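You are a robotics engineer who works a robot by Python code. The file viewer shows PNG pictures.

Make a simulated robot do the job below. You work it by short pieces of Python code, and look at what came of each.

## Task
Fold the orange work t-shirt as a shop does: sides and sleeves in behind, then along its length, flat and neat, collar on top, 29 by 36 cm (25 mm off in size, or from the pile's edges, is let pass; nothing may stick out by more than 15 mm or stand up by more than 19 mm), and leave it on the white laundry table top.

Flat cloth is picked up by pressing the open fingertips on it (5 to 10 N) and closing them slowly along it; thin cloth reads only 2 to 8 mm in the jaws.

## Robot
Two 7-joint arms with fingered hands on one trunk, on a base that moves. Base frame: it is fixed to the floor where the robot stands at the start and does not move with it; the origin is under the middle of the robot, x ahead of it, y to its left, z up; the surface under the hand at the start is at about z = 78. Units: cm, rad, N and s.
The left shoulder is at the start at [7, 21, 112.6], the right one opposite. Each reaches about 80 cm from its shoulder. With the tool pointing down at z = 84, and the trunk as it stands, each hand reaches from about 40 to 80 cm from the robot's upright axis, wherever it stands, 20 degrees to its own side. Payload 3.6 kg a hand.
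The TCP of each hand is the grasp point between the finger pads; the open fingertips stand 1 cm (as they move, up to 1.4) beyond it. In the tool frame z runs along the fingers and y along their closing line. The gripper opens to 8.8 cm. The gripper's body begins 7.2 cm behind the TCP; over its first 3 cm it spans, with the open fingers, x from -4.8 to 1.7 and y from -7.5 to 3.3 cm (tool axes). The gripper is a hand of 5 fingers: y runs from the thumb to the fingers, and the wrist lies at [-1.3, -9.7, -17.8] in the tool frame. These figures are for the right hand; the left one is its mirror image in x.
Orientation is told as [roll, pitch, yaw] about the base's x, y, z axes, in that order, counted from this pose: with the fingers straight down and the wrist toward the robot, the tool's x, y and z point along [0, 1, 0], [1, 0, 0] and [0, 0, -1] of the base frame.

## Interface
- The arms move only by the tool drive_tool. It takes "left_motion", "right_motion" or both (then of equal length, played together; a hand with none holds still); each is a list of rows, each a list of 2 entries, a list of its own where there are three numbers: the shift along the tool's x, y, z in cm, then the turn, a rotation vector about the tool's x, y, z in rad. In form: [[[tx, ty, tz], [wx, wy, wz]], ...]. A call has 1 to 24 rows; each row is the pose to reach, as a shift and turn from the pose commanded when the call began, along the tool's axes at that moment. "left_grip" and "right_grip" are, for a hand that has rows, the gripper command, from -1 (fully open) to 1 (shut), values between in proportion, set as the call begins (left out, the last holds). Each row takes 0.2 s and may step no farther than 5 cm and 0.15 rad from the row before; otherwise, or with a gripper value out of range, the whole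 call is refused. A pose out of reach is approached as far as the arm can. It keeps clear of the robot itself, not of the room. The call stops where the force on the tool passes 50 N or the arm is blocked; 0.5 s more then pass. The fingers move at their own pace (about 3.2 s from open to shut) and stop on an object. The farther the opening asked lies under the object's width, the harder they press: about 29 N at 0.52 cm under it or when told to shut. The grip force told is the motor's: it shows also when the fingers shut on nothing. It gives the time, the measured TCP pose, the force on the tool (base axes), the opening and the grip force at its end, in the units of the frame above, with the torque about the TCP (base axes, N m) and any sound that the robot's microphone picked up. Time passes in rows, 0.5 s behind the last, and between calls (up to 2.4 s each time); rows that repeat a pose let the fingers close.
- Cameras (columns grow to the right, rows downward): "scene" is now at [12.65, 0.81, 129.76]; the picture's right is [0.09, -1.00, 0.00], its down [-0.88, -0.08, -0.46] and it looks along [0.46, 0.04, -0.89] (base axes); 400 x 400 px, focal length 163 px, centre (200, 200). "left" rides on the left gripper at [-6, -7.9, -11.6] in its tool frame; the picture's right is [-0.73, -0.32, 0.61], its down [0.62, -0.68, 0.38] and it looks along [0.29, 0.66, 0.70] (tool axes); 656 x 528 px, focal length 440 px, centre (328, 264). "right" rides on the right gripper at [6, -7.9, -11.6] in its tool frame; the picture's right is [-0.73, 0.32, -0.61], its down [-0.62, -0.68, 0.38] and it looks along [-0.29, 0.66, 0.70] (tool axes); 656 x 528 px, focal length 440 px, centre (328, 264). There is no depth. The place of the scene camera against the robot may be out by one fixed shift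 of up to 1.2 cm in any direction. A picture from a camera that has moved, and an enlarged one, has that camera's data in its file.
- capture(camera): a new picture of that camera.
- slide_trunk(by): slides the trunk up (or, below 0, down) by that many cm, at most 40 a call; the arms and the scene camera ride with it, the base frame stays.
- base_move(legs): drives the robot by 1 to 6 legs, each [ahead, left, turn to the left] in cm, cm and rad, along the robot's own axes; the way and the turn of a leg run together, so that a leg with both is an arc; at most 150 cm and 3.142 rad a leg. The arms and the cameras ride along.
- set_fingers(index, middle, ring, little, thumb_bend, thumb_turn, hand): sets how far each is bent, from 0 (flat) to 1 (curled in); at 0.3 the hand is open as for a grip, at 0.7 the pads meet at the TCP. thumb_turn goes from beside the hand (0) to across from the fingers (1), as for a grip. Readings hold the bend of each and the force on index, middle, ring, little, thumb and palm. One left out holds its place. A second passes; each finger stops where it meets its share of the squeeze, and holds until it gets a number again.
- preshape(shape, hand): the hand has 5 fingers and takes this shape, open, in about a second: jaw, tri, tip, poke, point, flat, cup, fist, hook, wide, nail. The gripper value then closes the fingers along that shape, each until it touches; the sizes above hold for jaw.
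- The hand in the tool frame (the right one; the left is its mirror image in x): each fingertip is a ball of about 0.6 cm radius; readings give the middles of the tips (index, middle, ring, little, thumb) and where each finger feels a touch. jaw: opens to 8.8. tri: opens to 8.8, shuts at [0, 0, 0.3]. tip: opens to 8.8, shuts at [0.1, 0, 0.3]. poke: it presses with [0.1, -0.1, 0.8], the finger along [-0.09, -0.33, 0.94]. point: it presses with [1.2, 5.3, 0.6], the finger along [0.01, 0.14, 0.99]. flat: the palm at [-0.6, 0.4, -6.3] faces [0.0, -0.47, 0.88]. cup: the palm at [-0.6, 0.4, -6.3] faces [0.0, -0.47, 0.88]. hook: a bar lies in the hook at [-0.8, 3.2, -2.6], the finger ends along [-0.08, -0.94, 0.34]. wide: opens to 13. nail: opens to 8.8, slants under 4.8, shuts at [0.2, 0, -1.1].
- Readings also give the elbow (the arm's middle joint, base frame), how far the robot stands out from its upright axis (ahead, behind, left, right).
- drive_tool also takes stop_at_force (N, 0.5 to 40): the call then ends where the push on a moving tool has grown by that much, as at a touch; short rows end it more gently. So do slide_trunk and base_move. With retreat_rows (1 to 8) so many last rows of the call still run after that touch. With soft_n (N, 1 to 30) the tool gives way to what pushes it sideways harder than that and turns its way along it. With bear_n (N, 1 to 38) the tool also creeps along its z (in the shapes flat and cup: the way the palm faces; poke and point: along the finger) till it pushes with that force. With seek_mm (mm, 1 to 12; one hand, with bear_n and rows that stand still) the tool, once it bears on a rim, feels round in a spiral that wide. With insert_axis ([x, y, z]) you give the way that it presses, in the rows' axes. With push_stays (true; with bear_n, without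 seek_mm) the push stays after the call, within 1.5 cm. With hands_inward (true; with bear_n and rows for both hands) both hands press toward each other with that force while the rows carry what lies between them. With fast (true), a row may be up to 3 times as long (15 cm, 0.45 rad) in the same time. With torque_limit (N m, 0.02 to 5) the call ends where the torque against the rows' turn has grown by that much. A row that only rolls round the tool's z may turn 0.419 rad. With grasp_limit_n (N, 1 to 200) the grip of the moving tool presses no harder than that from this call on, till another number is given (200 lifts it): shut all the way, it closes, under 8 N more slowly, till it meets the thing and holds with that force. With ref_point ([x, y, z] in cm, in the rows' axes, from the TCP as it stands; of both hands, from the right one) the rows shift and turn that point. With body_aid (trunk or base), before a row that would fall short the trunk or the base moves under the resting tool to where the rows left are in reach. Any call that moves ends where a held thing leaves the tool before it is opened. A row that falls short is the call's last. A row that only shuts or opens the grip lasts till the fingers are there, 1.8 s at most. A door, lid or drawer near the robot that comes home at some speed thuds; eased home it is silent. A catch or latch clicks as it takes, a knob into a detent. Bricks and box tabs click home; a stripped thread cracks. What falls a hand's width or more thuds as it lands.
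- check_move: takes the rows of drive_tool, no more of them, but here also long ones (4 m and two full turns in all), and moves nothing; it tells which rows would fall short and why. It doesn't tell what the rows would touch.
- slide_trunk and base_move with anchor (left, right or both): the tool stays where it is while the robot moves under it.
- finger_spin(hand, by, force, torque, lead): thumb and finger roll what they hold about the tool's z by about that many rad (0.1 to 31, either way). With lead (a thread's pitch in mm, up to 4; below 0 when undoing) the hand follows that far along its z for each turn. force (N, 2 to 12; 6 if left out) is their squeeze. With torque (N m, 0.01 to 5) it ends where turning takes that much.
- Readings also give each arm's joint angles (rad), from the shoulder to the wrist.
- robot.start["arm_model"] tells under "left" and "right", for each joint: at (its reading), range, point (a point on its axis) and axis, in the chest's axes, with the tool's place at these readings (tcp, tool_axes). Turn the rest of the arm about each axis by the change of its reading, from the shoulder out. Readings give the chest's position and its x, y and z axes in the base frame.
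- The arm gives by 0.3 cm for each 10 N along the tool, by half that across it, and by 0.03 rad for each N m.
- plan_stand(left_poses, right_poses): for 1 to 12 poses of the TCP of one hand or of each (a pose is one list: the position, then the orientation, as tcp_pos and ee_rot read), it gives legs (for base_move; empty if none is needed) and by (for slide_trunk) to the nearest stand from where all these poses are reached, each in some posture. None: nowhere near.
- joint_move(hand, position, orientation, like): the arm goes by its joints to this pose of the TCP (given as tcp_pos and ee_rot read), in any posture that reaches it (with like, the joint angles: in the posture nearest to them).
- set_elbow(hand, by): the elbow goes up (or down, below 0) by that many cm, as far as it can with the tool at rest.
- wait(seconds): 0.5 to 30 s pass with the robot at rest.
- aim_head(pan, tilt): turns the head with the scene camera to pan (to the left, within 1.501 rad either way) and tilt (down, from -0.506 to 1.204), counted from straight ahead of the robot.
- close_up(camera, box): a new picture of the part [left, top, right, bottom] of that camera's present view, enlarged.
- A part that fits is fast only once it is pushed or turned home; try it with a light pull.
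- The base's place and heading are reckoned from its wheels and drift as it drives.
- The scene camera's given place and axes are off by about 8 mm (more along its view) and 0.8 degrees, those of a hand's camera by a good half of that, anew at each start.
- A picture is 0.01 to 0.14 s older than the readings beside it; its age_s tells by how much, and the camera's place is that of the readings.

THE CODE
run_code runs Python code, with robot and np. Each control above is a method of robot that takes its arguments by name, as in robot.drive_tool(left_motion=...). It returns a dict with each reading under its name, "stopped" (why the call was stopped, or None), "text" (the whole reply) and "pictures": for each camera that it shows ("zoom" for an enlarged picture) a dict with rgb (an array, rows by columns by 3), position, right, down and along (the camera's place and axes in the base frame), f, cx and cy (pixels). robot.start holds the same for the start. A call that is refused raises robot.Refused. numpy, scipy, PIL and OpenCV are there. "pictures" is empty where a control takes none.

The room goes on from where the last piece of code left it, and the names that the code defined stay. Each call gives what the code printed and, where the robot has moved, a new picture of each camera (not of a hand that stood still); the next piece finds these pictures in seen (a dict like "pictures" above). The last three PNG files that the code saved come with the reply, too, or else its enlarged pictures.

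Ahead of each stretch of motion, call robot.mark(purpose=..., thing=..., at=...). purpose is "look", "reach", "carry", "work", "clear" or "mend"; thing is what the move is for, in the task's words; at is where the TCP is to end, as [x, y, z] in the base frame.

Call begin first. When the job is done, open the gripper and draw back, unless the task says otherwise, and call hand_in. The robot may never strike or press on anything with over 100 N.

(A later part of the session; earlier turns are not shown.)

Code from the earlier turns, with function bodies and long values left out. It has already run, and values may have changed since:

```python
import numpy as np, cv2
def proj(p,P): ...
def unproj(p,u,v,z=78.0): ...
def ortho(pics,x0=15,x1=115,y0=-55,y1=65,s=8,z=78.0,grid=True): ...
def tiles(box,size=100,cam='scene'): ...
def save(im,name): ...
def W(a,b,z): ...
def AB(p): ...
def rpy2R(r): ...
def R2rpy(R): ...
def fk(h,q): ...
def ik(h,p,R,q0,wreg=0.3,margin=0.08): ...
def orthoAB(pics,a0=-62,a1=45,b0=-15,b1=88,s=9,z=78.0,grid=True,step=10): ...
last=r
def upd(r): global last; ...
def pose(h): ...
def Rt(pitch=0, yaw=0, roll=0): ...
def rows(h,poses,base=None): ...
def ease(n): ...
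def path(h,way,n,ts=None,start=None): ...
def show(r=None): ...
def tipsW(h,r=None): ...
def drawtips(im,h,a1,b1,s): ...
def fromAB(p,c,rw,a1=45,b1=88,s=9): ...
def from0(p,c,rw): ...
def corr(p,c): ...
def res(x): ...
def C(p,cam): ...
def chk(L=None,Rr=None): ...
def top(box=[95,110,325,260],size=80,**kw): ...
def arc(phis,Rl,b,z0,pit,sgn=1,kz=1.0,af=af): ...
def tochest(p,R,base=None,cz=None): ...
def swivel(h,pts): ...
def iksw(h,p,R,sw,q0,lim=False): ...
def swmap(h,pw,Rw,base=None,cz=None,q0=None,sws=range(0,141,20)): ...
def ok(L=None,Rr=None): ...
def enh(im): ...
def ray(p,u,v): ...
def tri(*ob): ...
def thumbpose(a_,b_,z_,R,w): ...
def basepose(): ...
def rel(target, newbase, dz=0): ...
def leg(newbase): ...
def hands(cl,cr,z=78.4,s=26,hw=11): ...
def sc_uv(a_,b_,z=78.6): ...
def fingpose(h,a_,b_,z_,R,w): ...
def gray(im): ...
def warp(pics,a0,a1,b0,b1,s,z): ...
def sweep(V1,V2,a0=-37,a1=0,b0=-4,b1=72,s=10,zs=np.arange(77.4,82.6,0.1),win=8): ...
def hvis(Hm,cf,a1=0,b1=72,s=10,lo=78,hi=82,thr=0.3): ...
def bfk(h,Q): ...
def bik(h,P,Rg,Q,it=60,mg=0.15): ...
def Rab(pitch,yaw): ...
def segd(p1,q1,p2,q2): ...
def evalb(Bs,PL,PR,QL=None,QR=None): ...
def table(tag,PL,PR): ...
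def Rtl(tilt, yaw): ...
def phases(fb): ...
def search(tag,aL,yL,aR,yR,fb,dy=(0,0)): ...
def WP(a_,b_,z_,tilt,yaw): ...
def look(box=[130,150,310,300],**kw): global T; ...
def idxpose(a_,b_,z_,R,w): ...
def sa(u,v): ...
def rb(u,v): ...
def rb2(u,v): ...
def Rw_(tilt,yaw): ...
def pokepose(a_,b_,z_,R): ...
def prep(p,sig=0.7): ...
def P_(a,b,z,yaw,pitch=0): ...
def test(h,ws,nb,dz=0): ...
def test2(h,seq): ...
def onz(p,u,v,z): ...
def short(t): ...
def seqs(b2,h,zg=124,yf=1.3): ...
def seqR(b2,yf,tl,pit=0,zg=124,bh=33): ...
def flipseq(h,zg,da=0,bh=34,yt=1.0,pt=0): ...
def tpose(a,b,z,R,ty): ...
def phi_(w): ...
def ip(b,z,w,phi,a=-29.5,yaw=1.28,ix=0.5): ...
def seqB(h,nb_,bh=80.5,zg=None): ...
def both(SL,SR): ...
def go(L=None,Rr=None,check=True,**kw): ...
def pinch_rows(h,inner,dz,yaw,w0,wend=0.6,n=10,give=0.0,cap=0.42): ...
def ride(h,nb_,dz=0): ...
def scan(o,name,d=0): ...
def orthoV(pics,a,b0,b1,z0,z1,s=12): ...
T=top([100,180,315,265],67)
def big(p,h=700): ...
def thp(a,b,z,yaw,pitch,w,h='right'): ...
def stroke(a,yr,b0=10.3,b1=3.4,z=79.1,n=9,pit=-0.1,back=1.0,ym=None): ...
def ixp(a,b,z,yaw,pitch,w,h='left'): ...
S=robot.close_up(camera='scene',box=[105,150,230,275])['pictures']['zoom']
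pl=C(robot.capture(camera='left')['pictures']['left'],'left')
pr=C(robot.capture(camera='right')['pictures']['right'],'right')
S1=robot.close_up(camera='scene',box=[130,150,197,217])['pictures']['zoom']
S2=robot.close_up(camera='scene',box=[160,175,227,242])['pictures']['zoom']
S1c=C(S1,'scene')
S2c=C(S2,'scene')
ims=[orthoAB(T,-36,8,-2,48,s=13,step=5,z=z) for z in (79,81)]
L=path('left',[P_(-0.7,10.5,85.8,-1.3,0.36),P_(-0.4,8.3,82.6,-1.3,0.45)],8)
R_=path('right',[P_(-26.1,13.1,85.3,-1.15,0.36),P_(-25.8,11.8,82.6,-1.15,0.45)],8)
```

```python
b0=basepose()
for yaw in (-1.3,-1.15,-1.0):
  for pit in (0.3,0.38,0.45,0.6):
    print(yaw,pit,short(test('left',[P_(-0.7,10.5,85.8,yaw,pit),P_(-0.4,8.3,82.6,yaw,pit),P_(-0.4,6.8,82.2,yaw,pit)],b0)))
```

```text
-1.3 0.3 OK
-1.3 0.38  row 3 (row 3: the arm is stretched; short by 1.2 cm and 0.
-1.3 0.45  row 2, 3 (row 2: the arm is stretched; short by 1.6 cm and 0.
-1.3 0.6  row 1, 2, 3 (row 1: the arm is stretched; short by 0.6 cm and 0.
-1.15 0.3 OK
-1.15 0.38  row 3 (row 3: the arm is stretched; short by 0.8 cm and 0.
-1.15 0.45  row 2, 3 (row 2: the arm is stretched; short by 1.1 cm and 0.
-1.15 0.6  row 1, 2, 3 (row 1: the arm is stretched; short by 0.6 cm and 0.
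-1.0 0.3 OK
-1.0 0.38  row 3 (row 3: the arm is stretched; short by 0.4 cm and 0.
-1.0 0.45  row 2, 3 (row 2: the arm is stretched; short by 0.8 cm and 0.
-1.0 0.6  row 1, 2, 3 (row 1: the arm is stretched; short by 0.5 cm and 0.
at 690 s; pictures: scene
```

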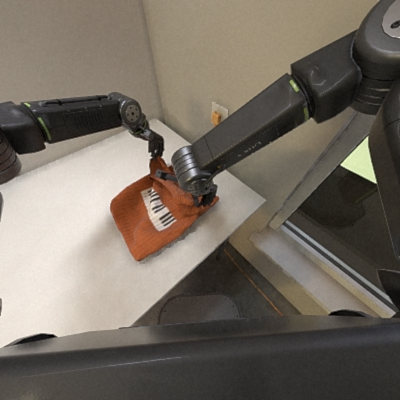

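```python
robot.mark(purpose='work',thing='orange t-shirt, fold along its length',at=[float(x) for x in W(-25.8,11.8,82.6)])
L=path('left',[P_(-0.7,10.5,85.8,-1.3,0.32),P_(-0.4,8.3,82.6,-1.3,0.35)],8)
R_=path('right',[P_(-26.1,13.1,85.3,-1.15,0.36),P_(-25.8,11.8,82.6,-1.15,0.45)],8)
r=go(L,R_); show()
look(box=[110,150,240,280],a0=-36,a1=8,b0=-2,b1=48,s=16,z=80.3)
S=robot.close_up(camera='scene',box=[105,150,230,275])['pictures']['zoom']
save(cv2.resize(enh(S['rgb']),None,fx=2,fy=2,interpolation=cv2.INTER_CUBIC),'a.png')
```

```text
['every row is in reach']
t 692.2 stopped: None base [-58.64  42.08] -0.664 chest z 112.74
left ab [-0.33  8.22 82.52] rpy [ 0.01  0.35 -1.3 ] F [-0.3   0.56 -0.3 ] w 0.0 g 11.9 ff [0.0, 0.0, 0.0, 0.0, 0.0, 0.1] elbow [-15.87  35.68 109.1 ]
   q [1.478, 0.112, -1.868, 0.557, 1.845, -1.038, -0.223] tips [[-0.36, 0.82, 0.11], [0.99, 0.3, 0.55], [2.37, 0.02, -0.04], [3.58, 0.08, -1.05], [-0.1, -0.62, 0.39]]
right ab [-25.79  11.76  82.61] rpy [ 0.    0.45 -1.15] F [-2.28  2.15  0.3 ] w 0.0 g 12.4 ff [0.1, 0.0, 0.0, 0.1, 0.0, 0.0] elbow [-47.38  -2.82 118.4 ]
   q [1.817, 0.307, -2.178, 1.848, -1.682, 1.08, -1.108] tips [[1.01, -0.05, 0.25], [-1.06, 0.29, 0.34], [-2.23, -0.09, 0.1], [-3.56, -0.07, -1.01], [-0.11, -0.73, 0.29]]
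["left joints allow a turn about the tool's z of: [0.0, -1.047]", "right joints allow a turn about the tool's z of: [1.047, -1.047]", 'stops so far: 1']
at 693 s; pictures: scene, right, left, o.png, a.png
```

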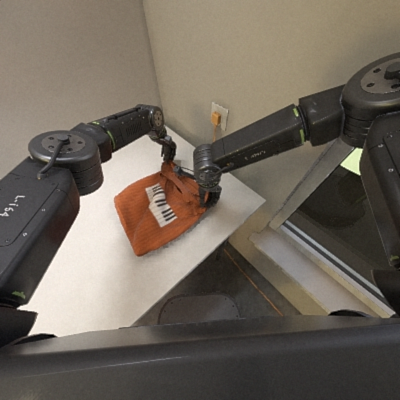

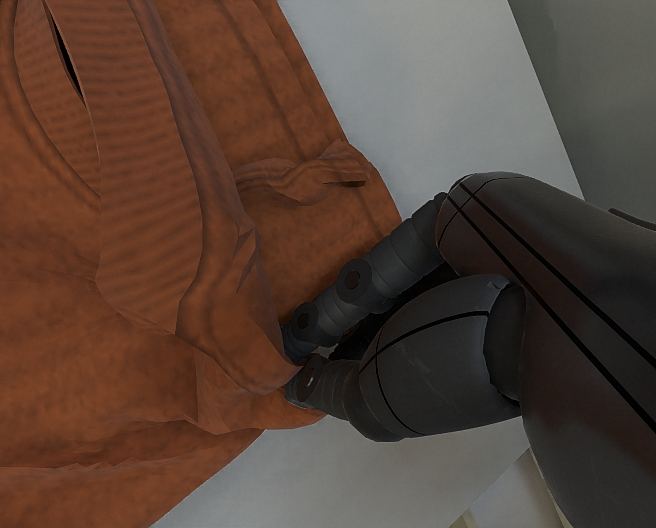

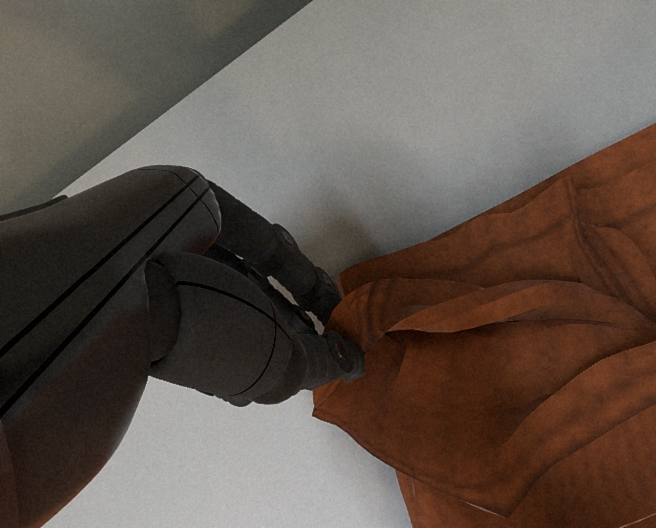

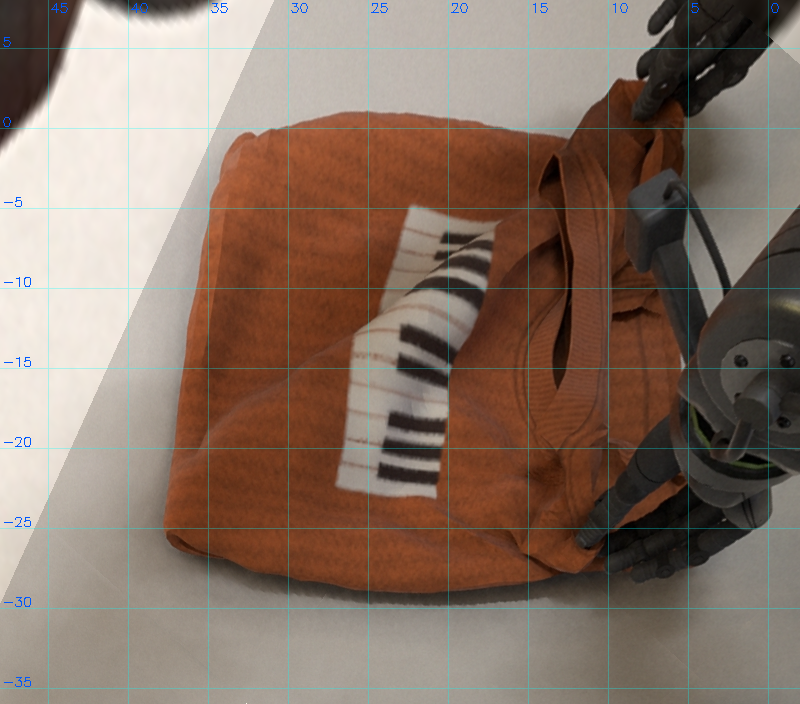

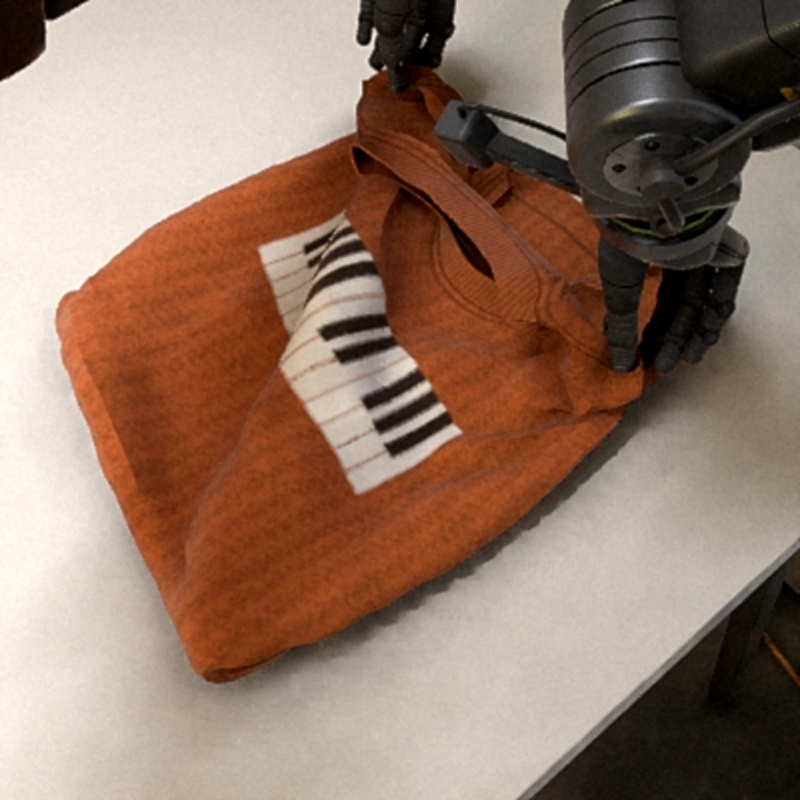

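```python
pl2=C(robot.capture(camera='left')['pictures']['left'],'left'); pr2=C(robot.capture(camera='right')['pictures']['right'],'right')
save(np.vstack([np.hstack([orthoAB([p],-32,4,-4,28,s=14,step=4,z=78.6) for p in (pl,pr)]),np.hstack([orthoAB([p],-32,4,-4,28,s=14,step=4,z=78.6) for p in (pl2,pr2)])]),'h.png')
S1=robot.close_up(camera='scene',box=[108,175,175,242])['pictures']['zoom']
S2=robot.close_up(camera='scene',box=[125,205,192,272])['pictures']['zoom']
S3=robot.close_up(camera='scene',box=[150,155,217,222])['pictures']['zoom']
save(cv2.resize(np.hstack([enh(S1['rgb']),enh(S2['rgb']),enh(S3['rgb'])]),None,fx=1.4,fy=1.4,interpolation=cv2.INTER_CUBIC),'a.png')
```

```text
at 695 s; pictures: h.png, a.png
```

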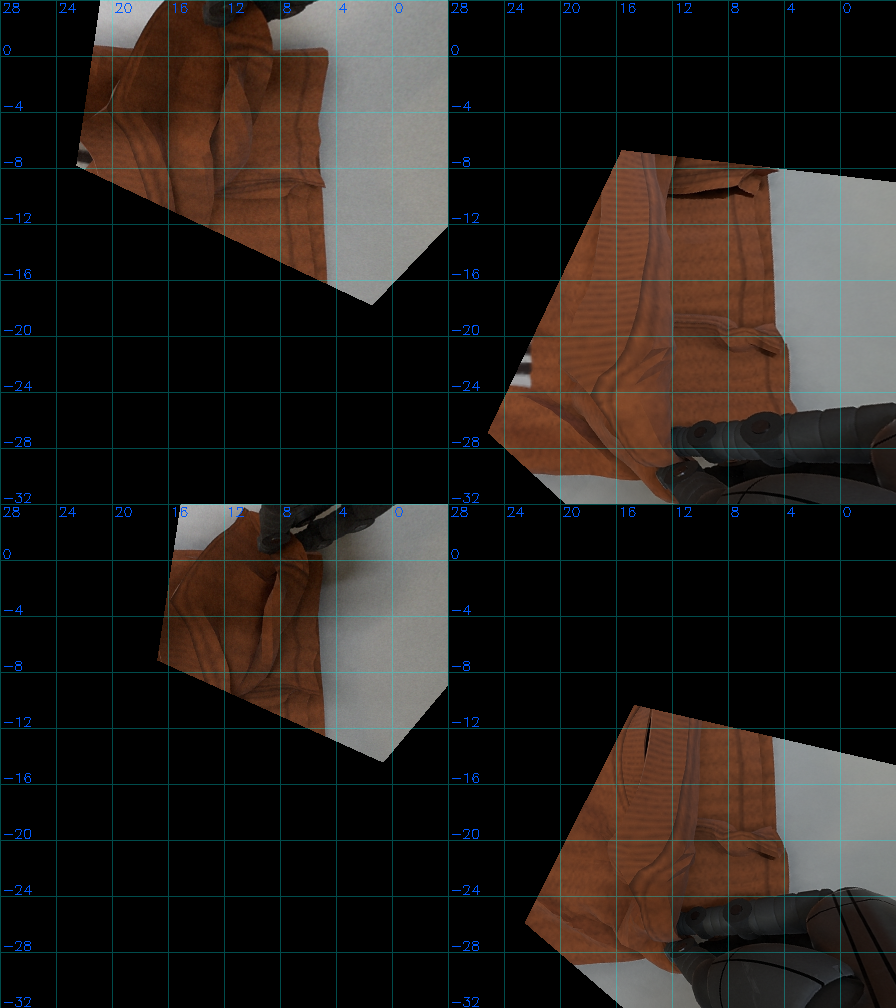

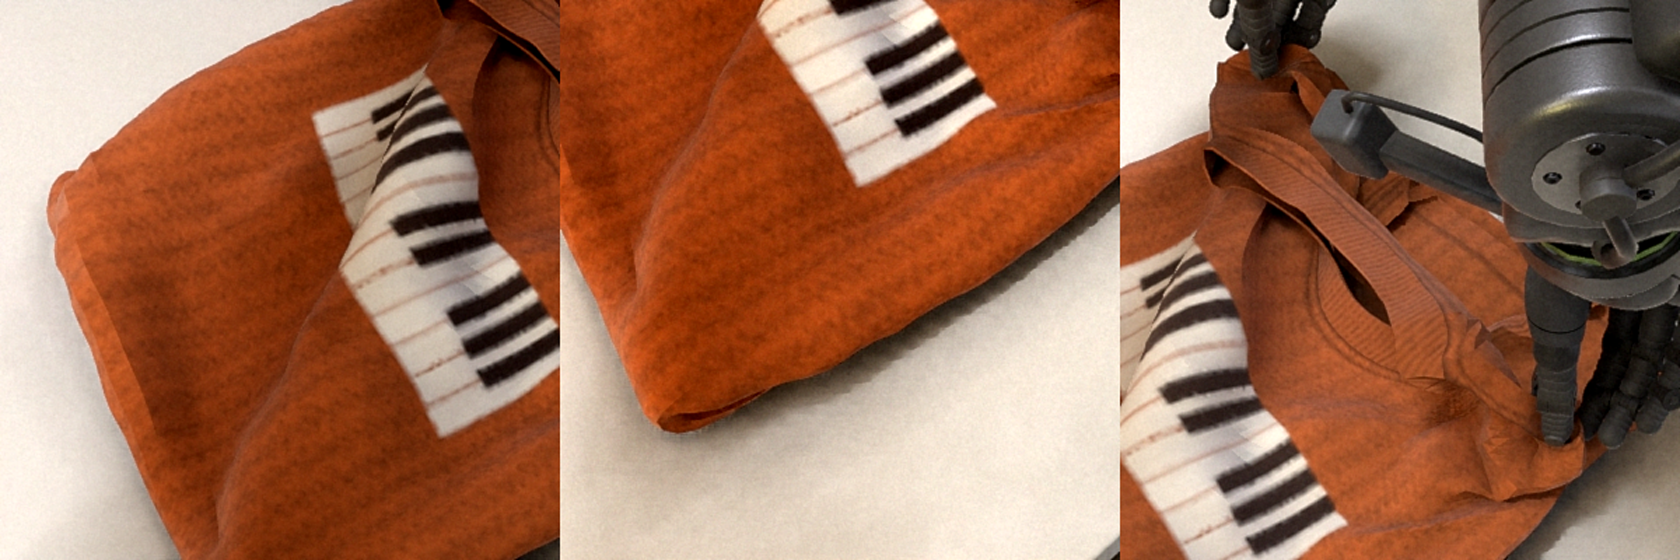

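```python
b0=basepose()
def arcs(h,pts):
    a=-1.0 if h=='left' else -26.3; yaw=-1.3 if h=='left' else -1.15
    return [P_(a,b,z,yaw,p) for b,z,p in pts]
pts=[(14,88,0.25),(20,95,0.1),(29,101,0),(36,104,0),(40,105,0),(42,104,0)]
for h in ('left','right'):
    print(h,test(h,arcs(h,pts),b0))
print(both([(w,b0,0) for w in arcs('left',pts)],[(w,b0,0) for w in arcs('right',pts)]))
```

```text
left ['every row is in reach']
right ['right hand would fall short: row 3, 4, 5, 6 (row 3: the arm would meet the other arm; short by 5.3 cm and 0.052 rad; no clear posture reaches the last pose from here; it does with the base -14.1 cm ahead and 14.1 to the left; with body_aid the robot looks for a place from which the rows are in reach)']
["right hand would fall short: row 4, 5, 6 (row 4: the arm would meet the robot's body; short by 6.2 cm and 0.0 rad; no clear posture reaches the last pose from here; it does with the base -14.1 cm ahead and 14.1 to the left; with body_aid the robot looks for a place from which the rows are in reach)"]
at 698 s; pictures: scene
```

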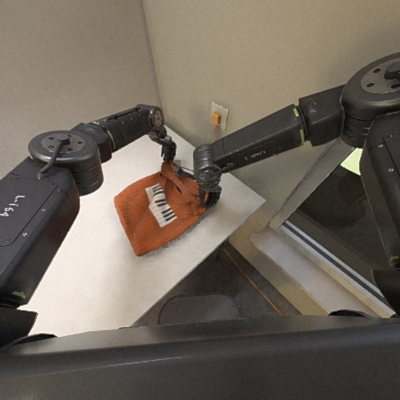

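```python
for pit in (0.45,0.7,0.95):
  for dz in (0,8):
    pts=[(14,88,0.35),(20,95,min(pit,0.5)),(29,101,min(pit,0.7)),(36,104,pit),(40,105,pit),(42,104,pit)]
    ptsL=[(14,88,0.3),(20,95,min(pit,0.4)),(29,101,min(pit,0.7)),(36,104,pit),(40,105,pit),(42,104,pit)]
    print(pit,dz,short(both([(w,b0,dz) for w in arcs('left',ptsL)],[(w,b0,dz) for w in arcs('right',pts)])))
```

```text
0.45 0  row 6 (row 6: the arm would meet the robot's body; short by 1.1 cm and 0.
0.45 8 OK
0.7 0  row 5, 6 (row 5: joint 3, 6 at its end (1 is at the shoulder); short by 0.9 cm and 0.
0.7 8 OK
0.95 0  row 4, 5, 6 (row 4: joint 3, 6 at its end (1 is at the shoulder); short by 4.2 cm and 0.
0.95 8  row 5, 6 (row 5: joint 3, 6 at its end (1 is at the shoulder); short by 3.1 cm and 0.
at 698 s; pictures: scene
```

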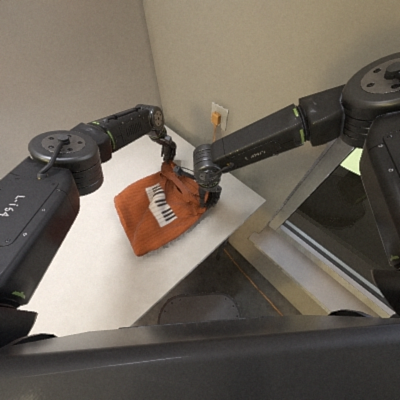

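```python
robot.mark(purpose='mend',thing='orange t-shirt, lay the lengthwise fold again',at=[float(x) for x in W(-26.2,40,104.5)])
L=path('left',[P_(-0.5,12.5,88.5,-1.3,0.33),P_(-0.6,19.5,97,-1.3,0.38),P_(-0.7,29,103,-1.3,0.45),P_(-0.7,36,104.7,-1.3,0.5),P_(-0.7,40,104.7,-1.3,0.5)],20)
R_=path('right',[P_(-26,15.3,88.3,-1.15,0.45),P_(-26.2,21,96.3,-1.15,0.47),P_(-26.2,30,102.5,-1.15,0.5),P_(-26.2,36.3,104.4,-1.15,0.52),P_(-26.2,40,104.5,-1.15,0.52)],20)
r=go(L,R_); show()
S=robot.close_up(camera='scene',box=[90,140,240,290])['pictures']['zoom']
save(cv2.resize(enh(S['rgb']),None,fx=2,fy=2,interpolation=cv2.INTER_CUBIC),'a.png')
```

```text
['every row is in reach']
t 702.8 stopped: None base [-58.64  42.08] -0.664 chest z 112.66
left ab [ -0.64  40.16 104.71] rpy [-0.01  0.5  -1.3 ] F [ 0.18 -0.48 -1.  ] w 0.0 g 12.1 ff [0.0, 0.1, 0.0, 0.0, 0.0, 0.0] elbow [-14.51  65.91 124.5 ]
   q [2.421, 1.035, -2.323, 1.665, 1.993, -1.405, -0.164] tips [[-0.36, 0.82, 0.11], [0.99, 0.3, 0.55], [2.37, 0.02, -0.04], [3.58, 0.08, -1.05], [-0.1, -0.62, 0.39]]
right ab [-26.    40.02 104.55] rpy [-0.    0.52 -1.15] F [-2.2   2.27  0.3 ] w 0.0 g 12.1 ff [0.0, 0.0, 0.1, 0.0, 0.0, 0.0] elbow [-42.77  15.18 131.7 ]
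   q [2.295, -0.237, -1.686, 1.658, -0.965, 1.347, -0.885] tips [[1.01, -0.05, 0.25], [-1.06, 0.29, 0.34], [-2.23, -0.09, 0.1], [-3.56, -0.07, -1.01], [-0.11, -0.73, 0.29]]
["left joints allow a turn about the tool's z of: [0.349, -0.873]", "right joints allow a turn about the tool's z of: [0.0, -2.094]", 'stops so far: 1']
at 703 s; pictures: scene, right, left, a.png
```

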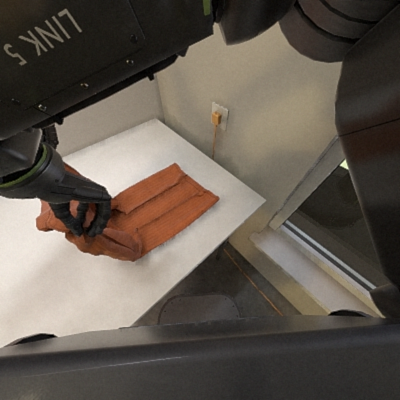

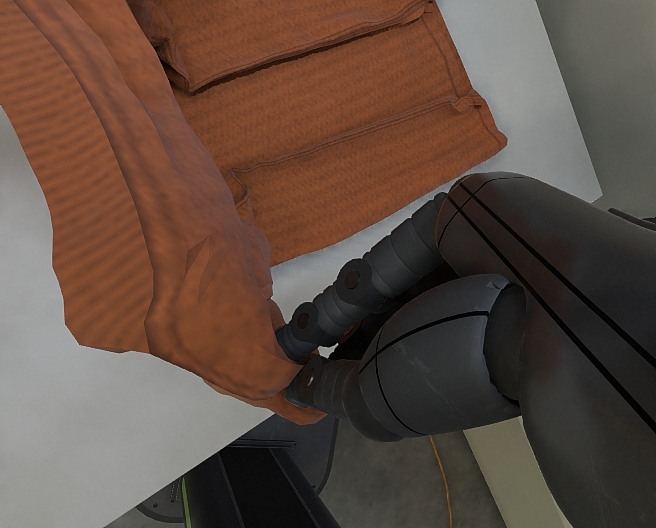

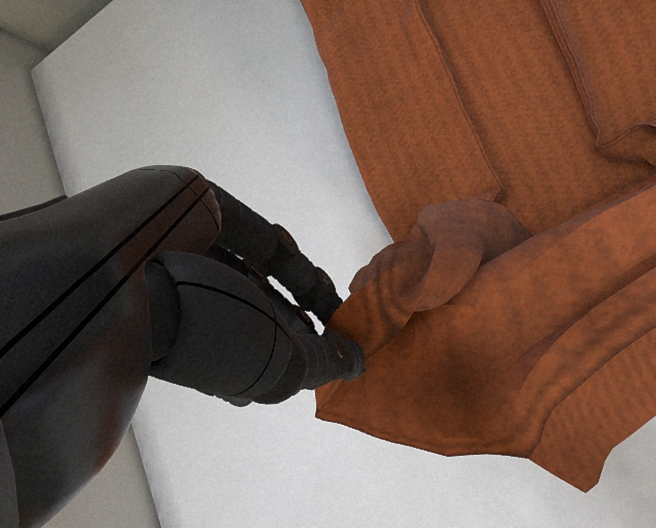

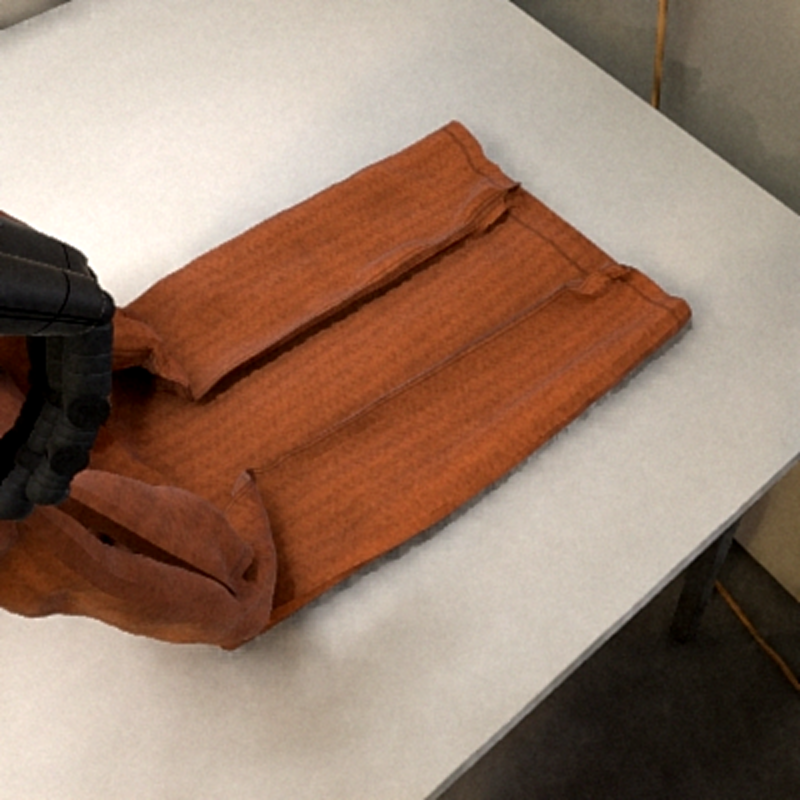

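```python
pl=C(robot.capture(camera='left')['pictures']['left'],'left'); pr=C(robot.capture(camera='right')['pictures']['right'],'right')
save(np.hstack([orthoAB([p],-34,6,0,50,s=14,step=4,z=78.8) for p in (pl,pr)]),'h.png')
look(box=[60,150,240,280],a0=-36,a1=8,b0=-2,b1=52,s=16,z=78.8)
S1=robot.close_up(camera='scene',box=[85,185,165,265])['pictures']['zoom']
S0=robot.close_up(camera='scene',box=[30,165,130,265])['pictures']['zoom']
Z=robot.close_up(camera='right',box=[110,0,330,290])['pictures']['zoom']
zz=cv2.resize(enh(Z['rgb']),None,fx=700/Z['rgb'].shape[0],fy=700/Z['rgb'].shape[0])
save(np.hstack([cv2.resize(enh(S0['rgb']),(700,700),interpolation=cv2.INTER_CUBIC),cv2.resize(enh(S1['rgb']),(700,700),interpolation=cv2.INTER_CUBIC),zz[:700]]),'a.png')
```

```text
at 704 s; pictures: h.png, o.png
```

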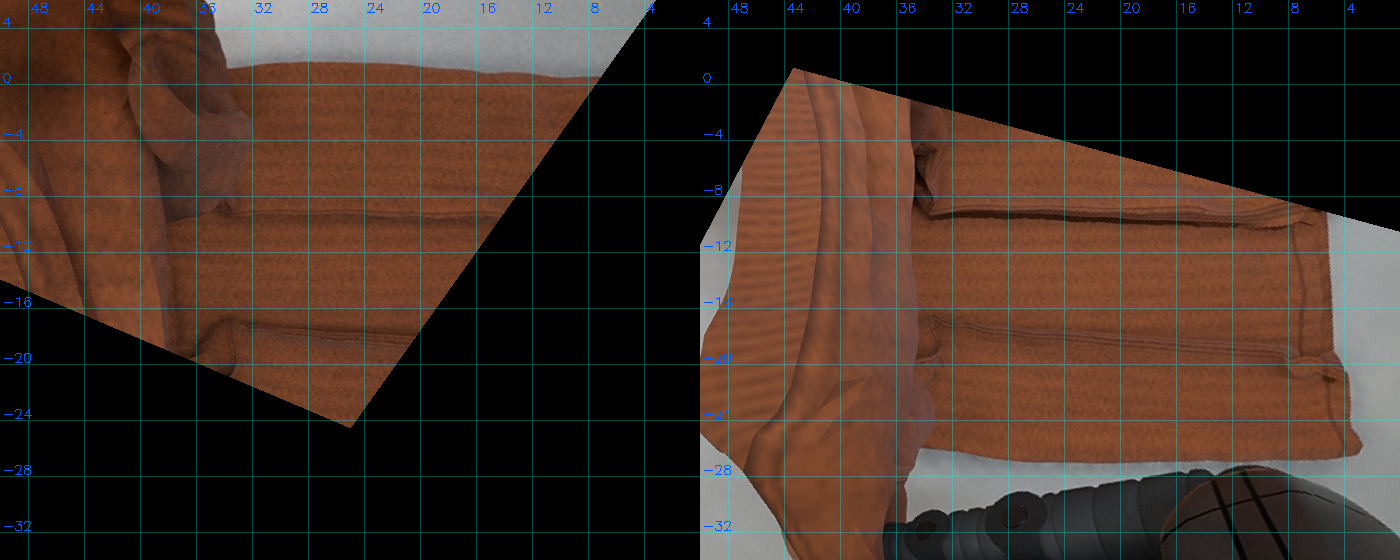

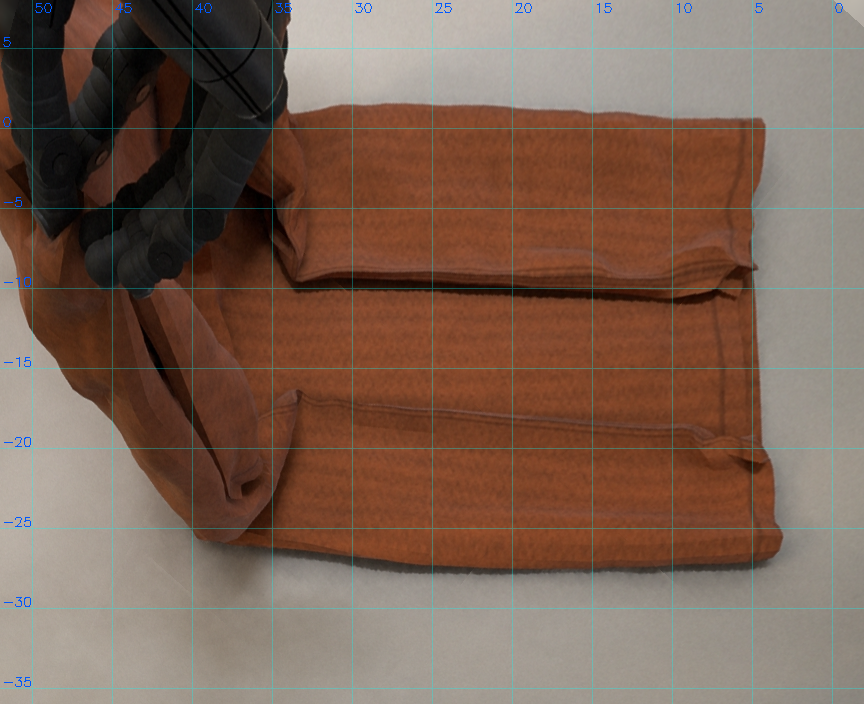

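```python
save(cv2.resize(enh(S1['rgb']),(800,800),interpolation=cv2.INTER_CUBIC),'a.png')
save(cv2.resize(enh(S0['rgb']),(800,800),interpolation=cv2.INTER_CUBIC),'b.png')
save(enh(Z['rgb']),'c.png')
```

```text
at 704 s; pictures: a.png, b.png, c.png
```

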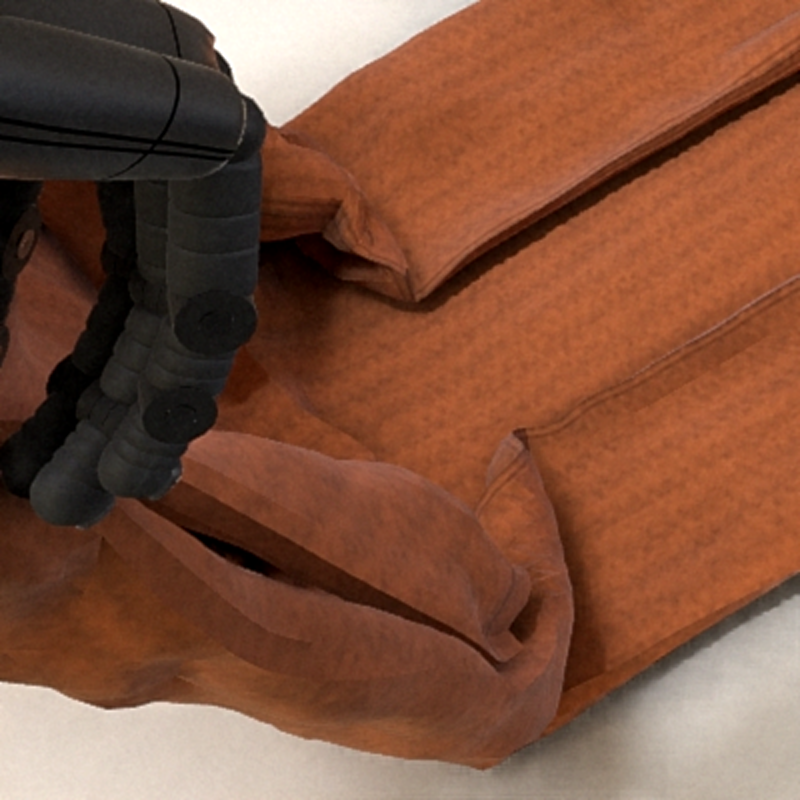

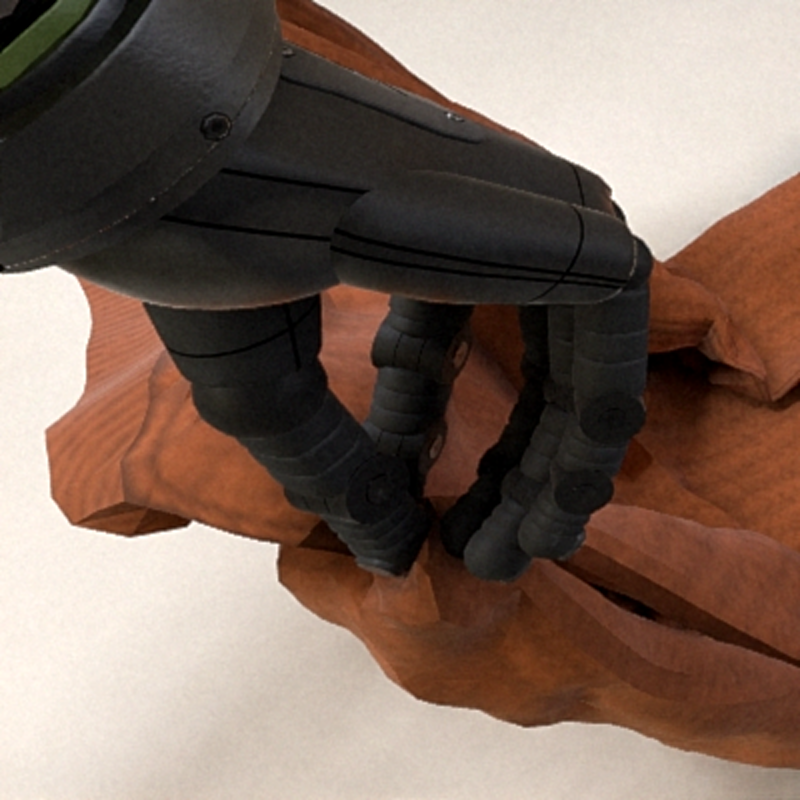

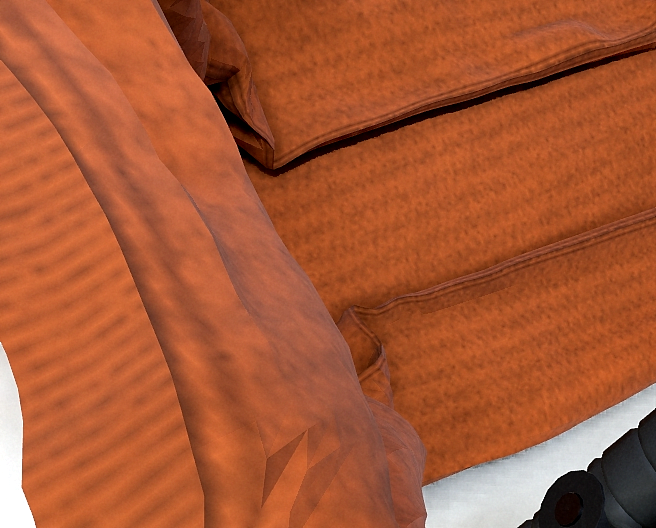

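```python
S1c=C(S1,'scene'); S0c=C(S0,'scene'); Zc=C(Z,'right'); k=400/800
print(Z['rgb'].shape,S1['rgb'].shape)
print('far kink',tri((S1c,417*k,300*k),(Zc,275,170),(pl,503,197)))
print('near kink',tri((S1c,520*k,430*k),(Zc,350,307),(pl,597,148)))
print('far bulge',tri((S1c,338*k,235*k),(Zc,228,95)))
print('near outer corner onz',[onz(S1c,487*k,768*k,z).round(1) for z in (79,81,83)])
print('far edge meet',onz(S1c,280*k,128*k,79).round(1),onz(pl,392,240,79).round(1))
print('collar tip near',tri((S0c,50*k,490*k),(pr,66,325)))
ZL=robot.close_up(camera='left',box=[300,150,600,390])['pictures']['zoom']
save(enh(ZL['rgb']),'a.png')
print([ (h,np.round(last[h+'_wrist_force'],2)) for h in ('left','right')])
```

```text
(528, 656, 3) (400, 400, 3)
far kink (array([-9.15, 33.67, 78.17]), [0.2, 0.21, 0.37])
near kink (array([-16.66,  33.45,  79.11]), [0.21, 0.1, 0.21])
far bulge (array([-6.16, 34.31, 80.06]), [0.0, 0.0])
near outer corner onz [array([-25.8,  39.5,  79. ]), array([-26.6,  39.2,  81. ]), array([-27.5,  39. ,  83. ])]
far edge meet [ 0.7 33.8 79. ] [ 1.1 33.7 79. ]
collar tip near (array([-21.15,  45.54, 105.02]), [0.17, 0.17])
[('left', array([ 0.1, -0.5, -1. ])), ('right', array([-1.8,  2.6,  0.3]))]
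at 704 s; pictures: a.png
```

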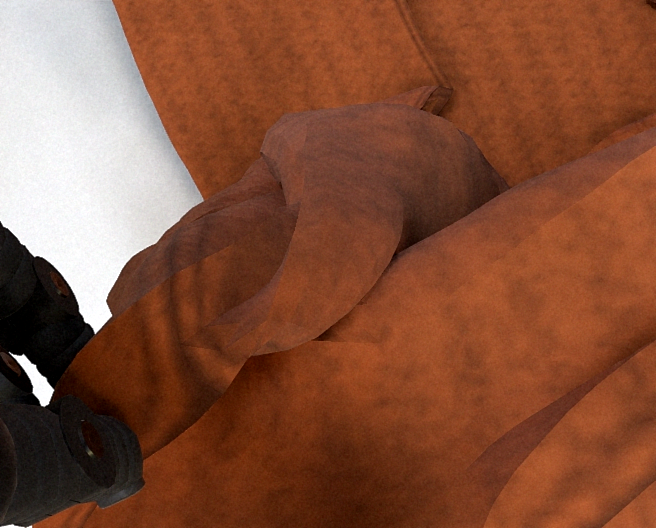

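```python
robot.mark(purpose='mend',thing='orange t-shirt, lay the lengthwise fold again',at=[float(x) for x in W(-2.6,50,96.8)])
L=path('left',[P_(-1.2,46.5,103.5,-1.3,0.4),P_(-2.3,50.3,99,-1.3,0.3),P_(-2.6,50,96.8,-1.3,0.3)],10)
R_=path('right',[P_(-26.0,41.3,103.3,-1.15,0.52)],10)
r=go(L,R_); show()
pl=C(robot.capture(camera='left')['pictures']['left'],'left'); pr=C(robot.capture(camera='right')['pictures']['right'],'right')
save(np.hstack([orthoAB([p],-34,6,0,50,s=14,step=4,z=78.8) for p in (pl,pr)]),'h.png')
S1=robot.close_up(camera='scene',box=[75,175,165,265])['pictures']['zoom']
save(cv2.resize(enh(S1['rgb']),(800,800),interpolation=cv2.INTER_CUBIC),'a.png')
```

```text
['left hand would fall short: row 6, 7, 8, 9, 10 (row 6: joint 3, 6 at its end (1 is at the shoulder); short by 2.0 cm and 0.035 rad; another posture of the arm reaches the last pose; with body_aid the robot looks for a place from which the rows are in reach)']
Traceback (most recent call last):
  File "code295", line 4, in <module>
    r=go(L,R_); show()
  File "code165", line 2, in go
    if check and not ok(L,Rr): raise RuntimeError('check failed; nothing moved')
                               ^^^^^^^^^^^^^^^^^^^^^^^^^^^^^^^^^^^^^^^^^^^^^^^^^
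RuntimeError: check failed; nothing moved
at 704 s; pictures: scene
```

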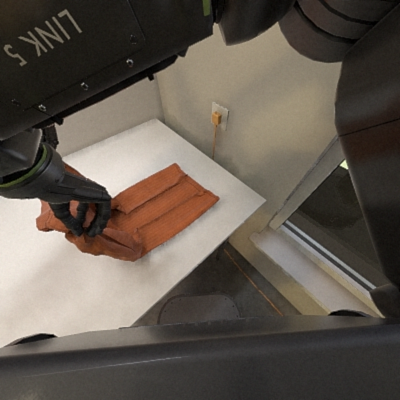

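```python
for yaw,p1,p2 in [(-1.3,0.3,0.1),(-1.3,0.2,0.0),(-1.15,0.3,0.15),(-1.45,0.3,0.15)]:
    L=path('left',[P_(-1.2,46.5,103.5,(yaw-1.3)/2,p1),P_(-2.3,50.3,99,yaw,p2),P_(-2.6,50,96.8,yaw,p2)],10)
    R_=path('right',[P_(-26.0,41.3,103.3,-1.15,0.52)],10)
    print(yaw,p1,p2,ok(L,R_))
```

```text
['left hand would fall short: row 6, 7, 8 (row 6: joint 3, 6 at its end (1 is at the shoulder); short by 1.3 cm and 0.035 rad; another posture of the arm reaches the last pose; with body_aid the robot looks for a place from which the rows are in reach)']
-1.3 0.3 0.1 False
['every row is in reach']
-1.3 0.2 0.0 True
['left hand would fall short: row 6, 7, 8, 9 (row 6: joint 3, 6 at its end (1 is at the shoulder); short by 1.2 cm and 0.017 rad; another posture of the arm reaches the last pose; with body_aid the robot looks for a place from which the rows are in reach)']
-1.15 0.3 0.15 False
['left hand would fall short: row 6, 7, 8, 9 (row 6: joint 3, 6 at its end (1 is at the shoulder); short by 1.1 cm and 0.017 rad; another posture of the arm reaches the last pose; with body_aid the robot looks for a place from which the rows are in reach)']
-1.45 0.3 0.15 False
at 704 s; pictures: scene
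```

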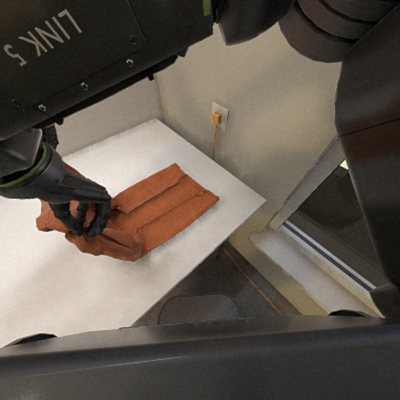

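```python
robot.mark(purpose='mend',thing='orange t-shirt, lay the lengthwise fold again',at=[float(x) for x in W(-2.6,50,96.8)])
L=path('left',[P_(-1.2,46.5,103.5,-1.3,0.2),P_(-2.3,50.3,99,-1.3,0),P_(-2.6,50,96.8,-1.3,0)],10)
R_=path('right',[P_(-26.0,41.3,103.3,-1.15,0.52)],10)
r=go(L,R_); show()
pl=C(robot.capture(camera='left')['pictures']['left'],'left'); pr=C(robot.capture(camera='right')['pictures']['right'],'right')
save(np.hstack([orthoAB([p],-34,6,0,50,s=14,step=4,z=78.8) for p in (pl,pr)]),'h.png')
S1=robot.close_up(camera='scene',box=[75,175,165,265])['pictures']['zoom']
save(cv2.resize(enh(S1['rgb']),(800,800),interpolation=cv2.INTER_CUBIC),'a.png')
```

```text
['every row is in reach']
t 707.8 stopped: None base [-58.64  42.08] -0.664 chest z 112.77
left ab [-2.53 49.95 96.9 ] rpy [ 0.    0.01 -1.3 ] F [ 0.2   0.03 -0.8 ] w 0.0 g 12.1 ff [0.1, 0.0, 0.1, 0.0, 0.1, 0.0] elbow [-24.15  79.92 108.7 ]
   q [2.227, 1.819, -2.037, 2.028, 1.756, -1.206, -0.419] tips [[-0.33, 1.07, 0.31], [0.99, 0.3, 0.55], [2.37, 0.02, -0.04], [3.58, 0.08, -1.05], [-0.1, -0.62, 0.39]]
right ab [-26.03  41.31 103.3 ] rpy [-0.    0.52 -1.15] F [-2.28  2.15  0.2 ] w 0.0 g 11.7 ff [0.1, 0.0, 0.1, 0.0, 0.0, 0.0] elbow [-42.03  16.22 131.3 ]
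   q [2.285, -0.279, -1.696, 1.651, -0.977, 1.321, -0.859] tips [[1.01, -0.05, 0.25], [-1.06, 0.29, 0.34], [-2.23, -0.09, 0.1], [-3.56, -0.07, -1.01], [-0.11, -0.73, 0.29]]
["left joints allow a turn about the tool's z of: [0.524, -1.047]", "right joints allow a turn about the tool's z of: [0.0, -2.094]", 'stops so far: 1']
at 708 s; pictures: scene, right, left, h.png, a.png
```

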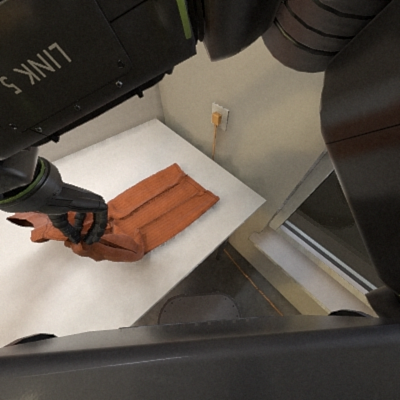

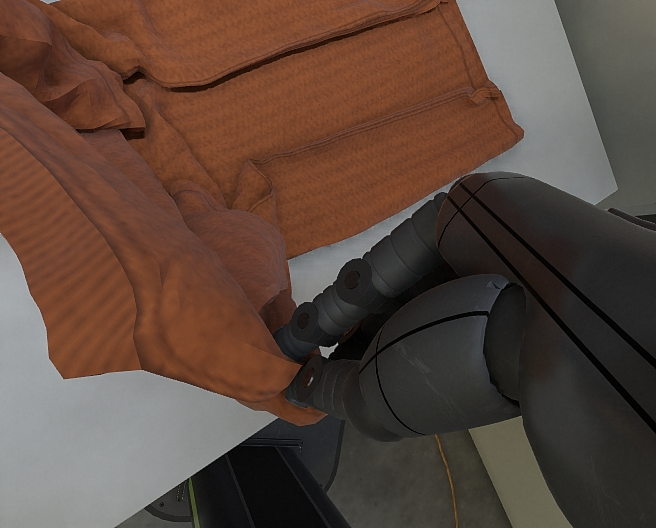

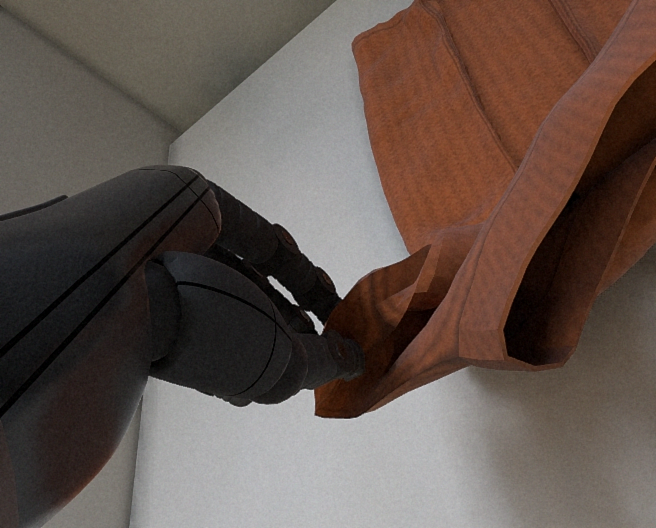

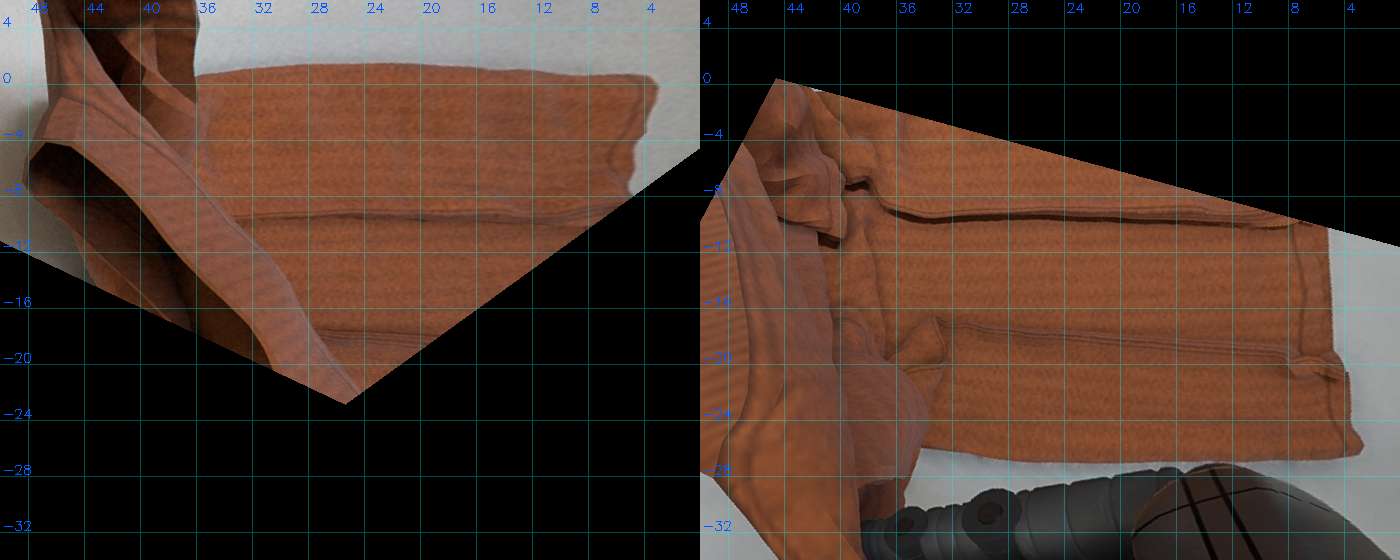

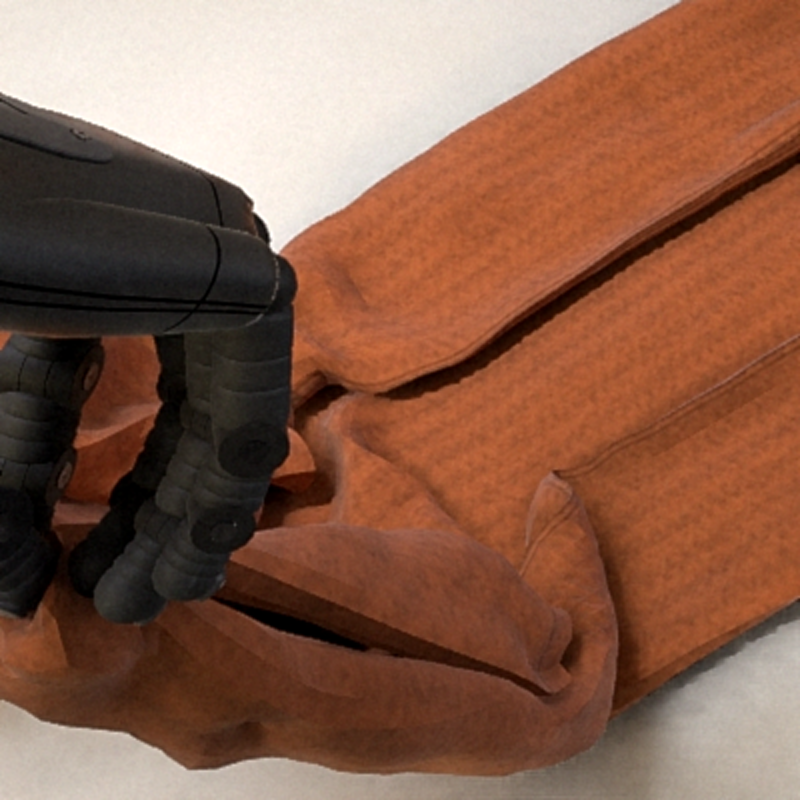

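```python
robot.mark(purpose='mend',thing='orange t-shirt, lay the lengthwise fold again',at=[float(x) for x in W(-1.6,49,101.2)])
L=path('left',[P_(-2.0,50,99.5,-1.3,0),P_(-1.6,49,101.2,-1.3,0.02)],6)
r=go(L); show()
pl=C(robot.capture(camera='left')['pictures']['left'],'left'); pr=C(robot.capture(camera='right')['pictures']['right'],'right')
save(np.hstack([orthoAB([p],-34,6,10,50,s=16,step=4,z=78.8) for p in (pl,pr)]),'h.png')
S1=robot.close_up(camera='scene',box=[75,175,165,265])['pictures']['zoom']
save(cv2.resize(enh(S1['rgb']),(800,800),interpolation=cv2.INTER_CUBIC),'a.png')
```

```text
['every row is in reach']
t 709.8 stopped: None base [-58.64  42.08] -0.664 chest z 112.77
left ab [ -1.67  49.03 101.2 ] rpy [-0.    0.01 -1.3 ] F [ 0.36  0.26 -1.5 ] w 0.0 g 12.4 ff [0.0, 0.0, 0.1, 0.0, 0.0, 0.0] elbow [-22.26  78.91 110.5 ]
   q [2.246, 1.733, -1.953, 1.972, 1.817, -1.283, -0.372] tips [[-0.33, 1.07, 0.31], [0.99, 0.3, 0.55], [2.37, 0.02, -0.04], [3.58, 0.08, -1.05], [-0.1, -0.62, 0.39]]
right ab [-26.04  41.32 103.31] rpy [-0.    0.52 -1.15] F [-2.27  2.06  0.2 ] w 0.0 g 12.6 ff [0.1, 0.0, 0.0, 0.0, 0.0, 0.1] elbow [-42.13  16.2  131.3 ]
   q [2.285, -0.279, -1.696, 1.651, -0.977, 1.321, -0.859] tips [[1.01, -0.05, 0.25], [-1.06, 0.29, 0.34], [-2.23, -0.09, 0.1], [-3.56, -0.07, -1.01], [-0.11, -0.73, 0.29]]
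["left joints allow a turn about the tool's z of: [0.349, -0.873]", 'stops so far: 1']
at 710 s; pictures: scene, left, h.png, a.png
```

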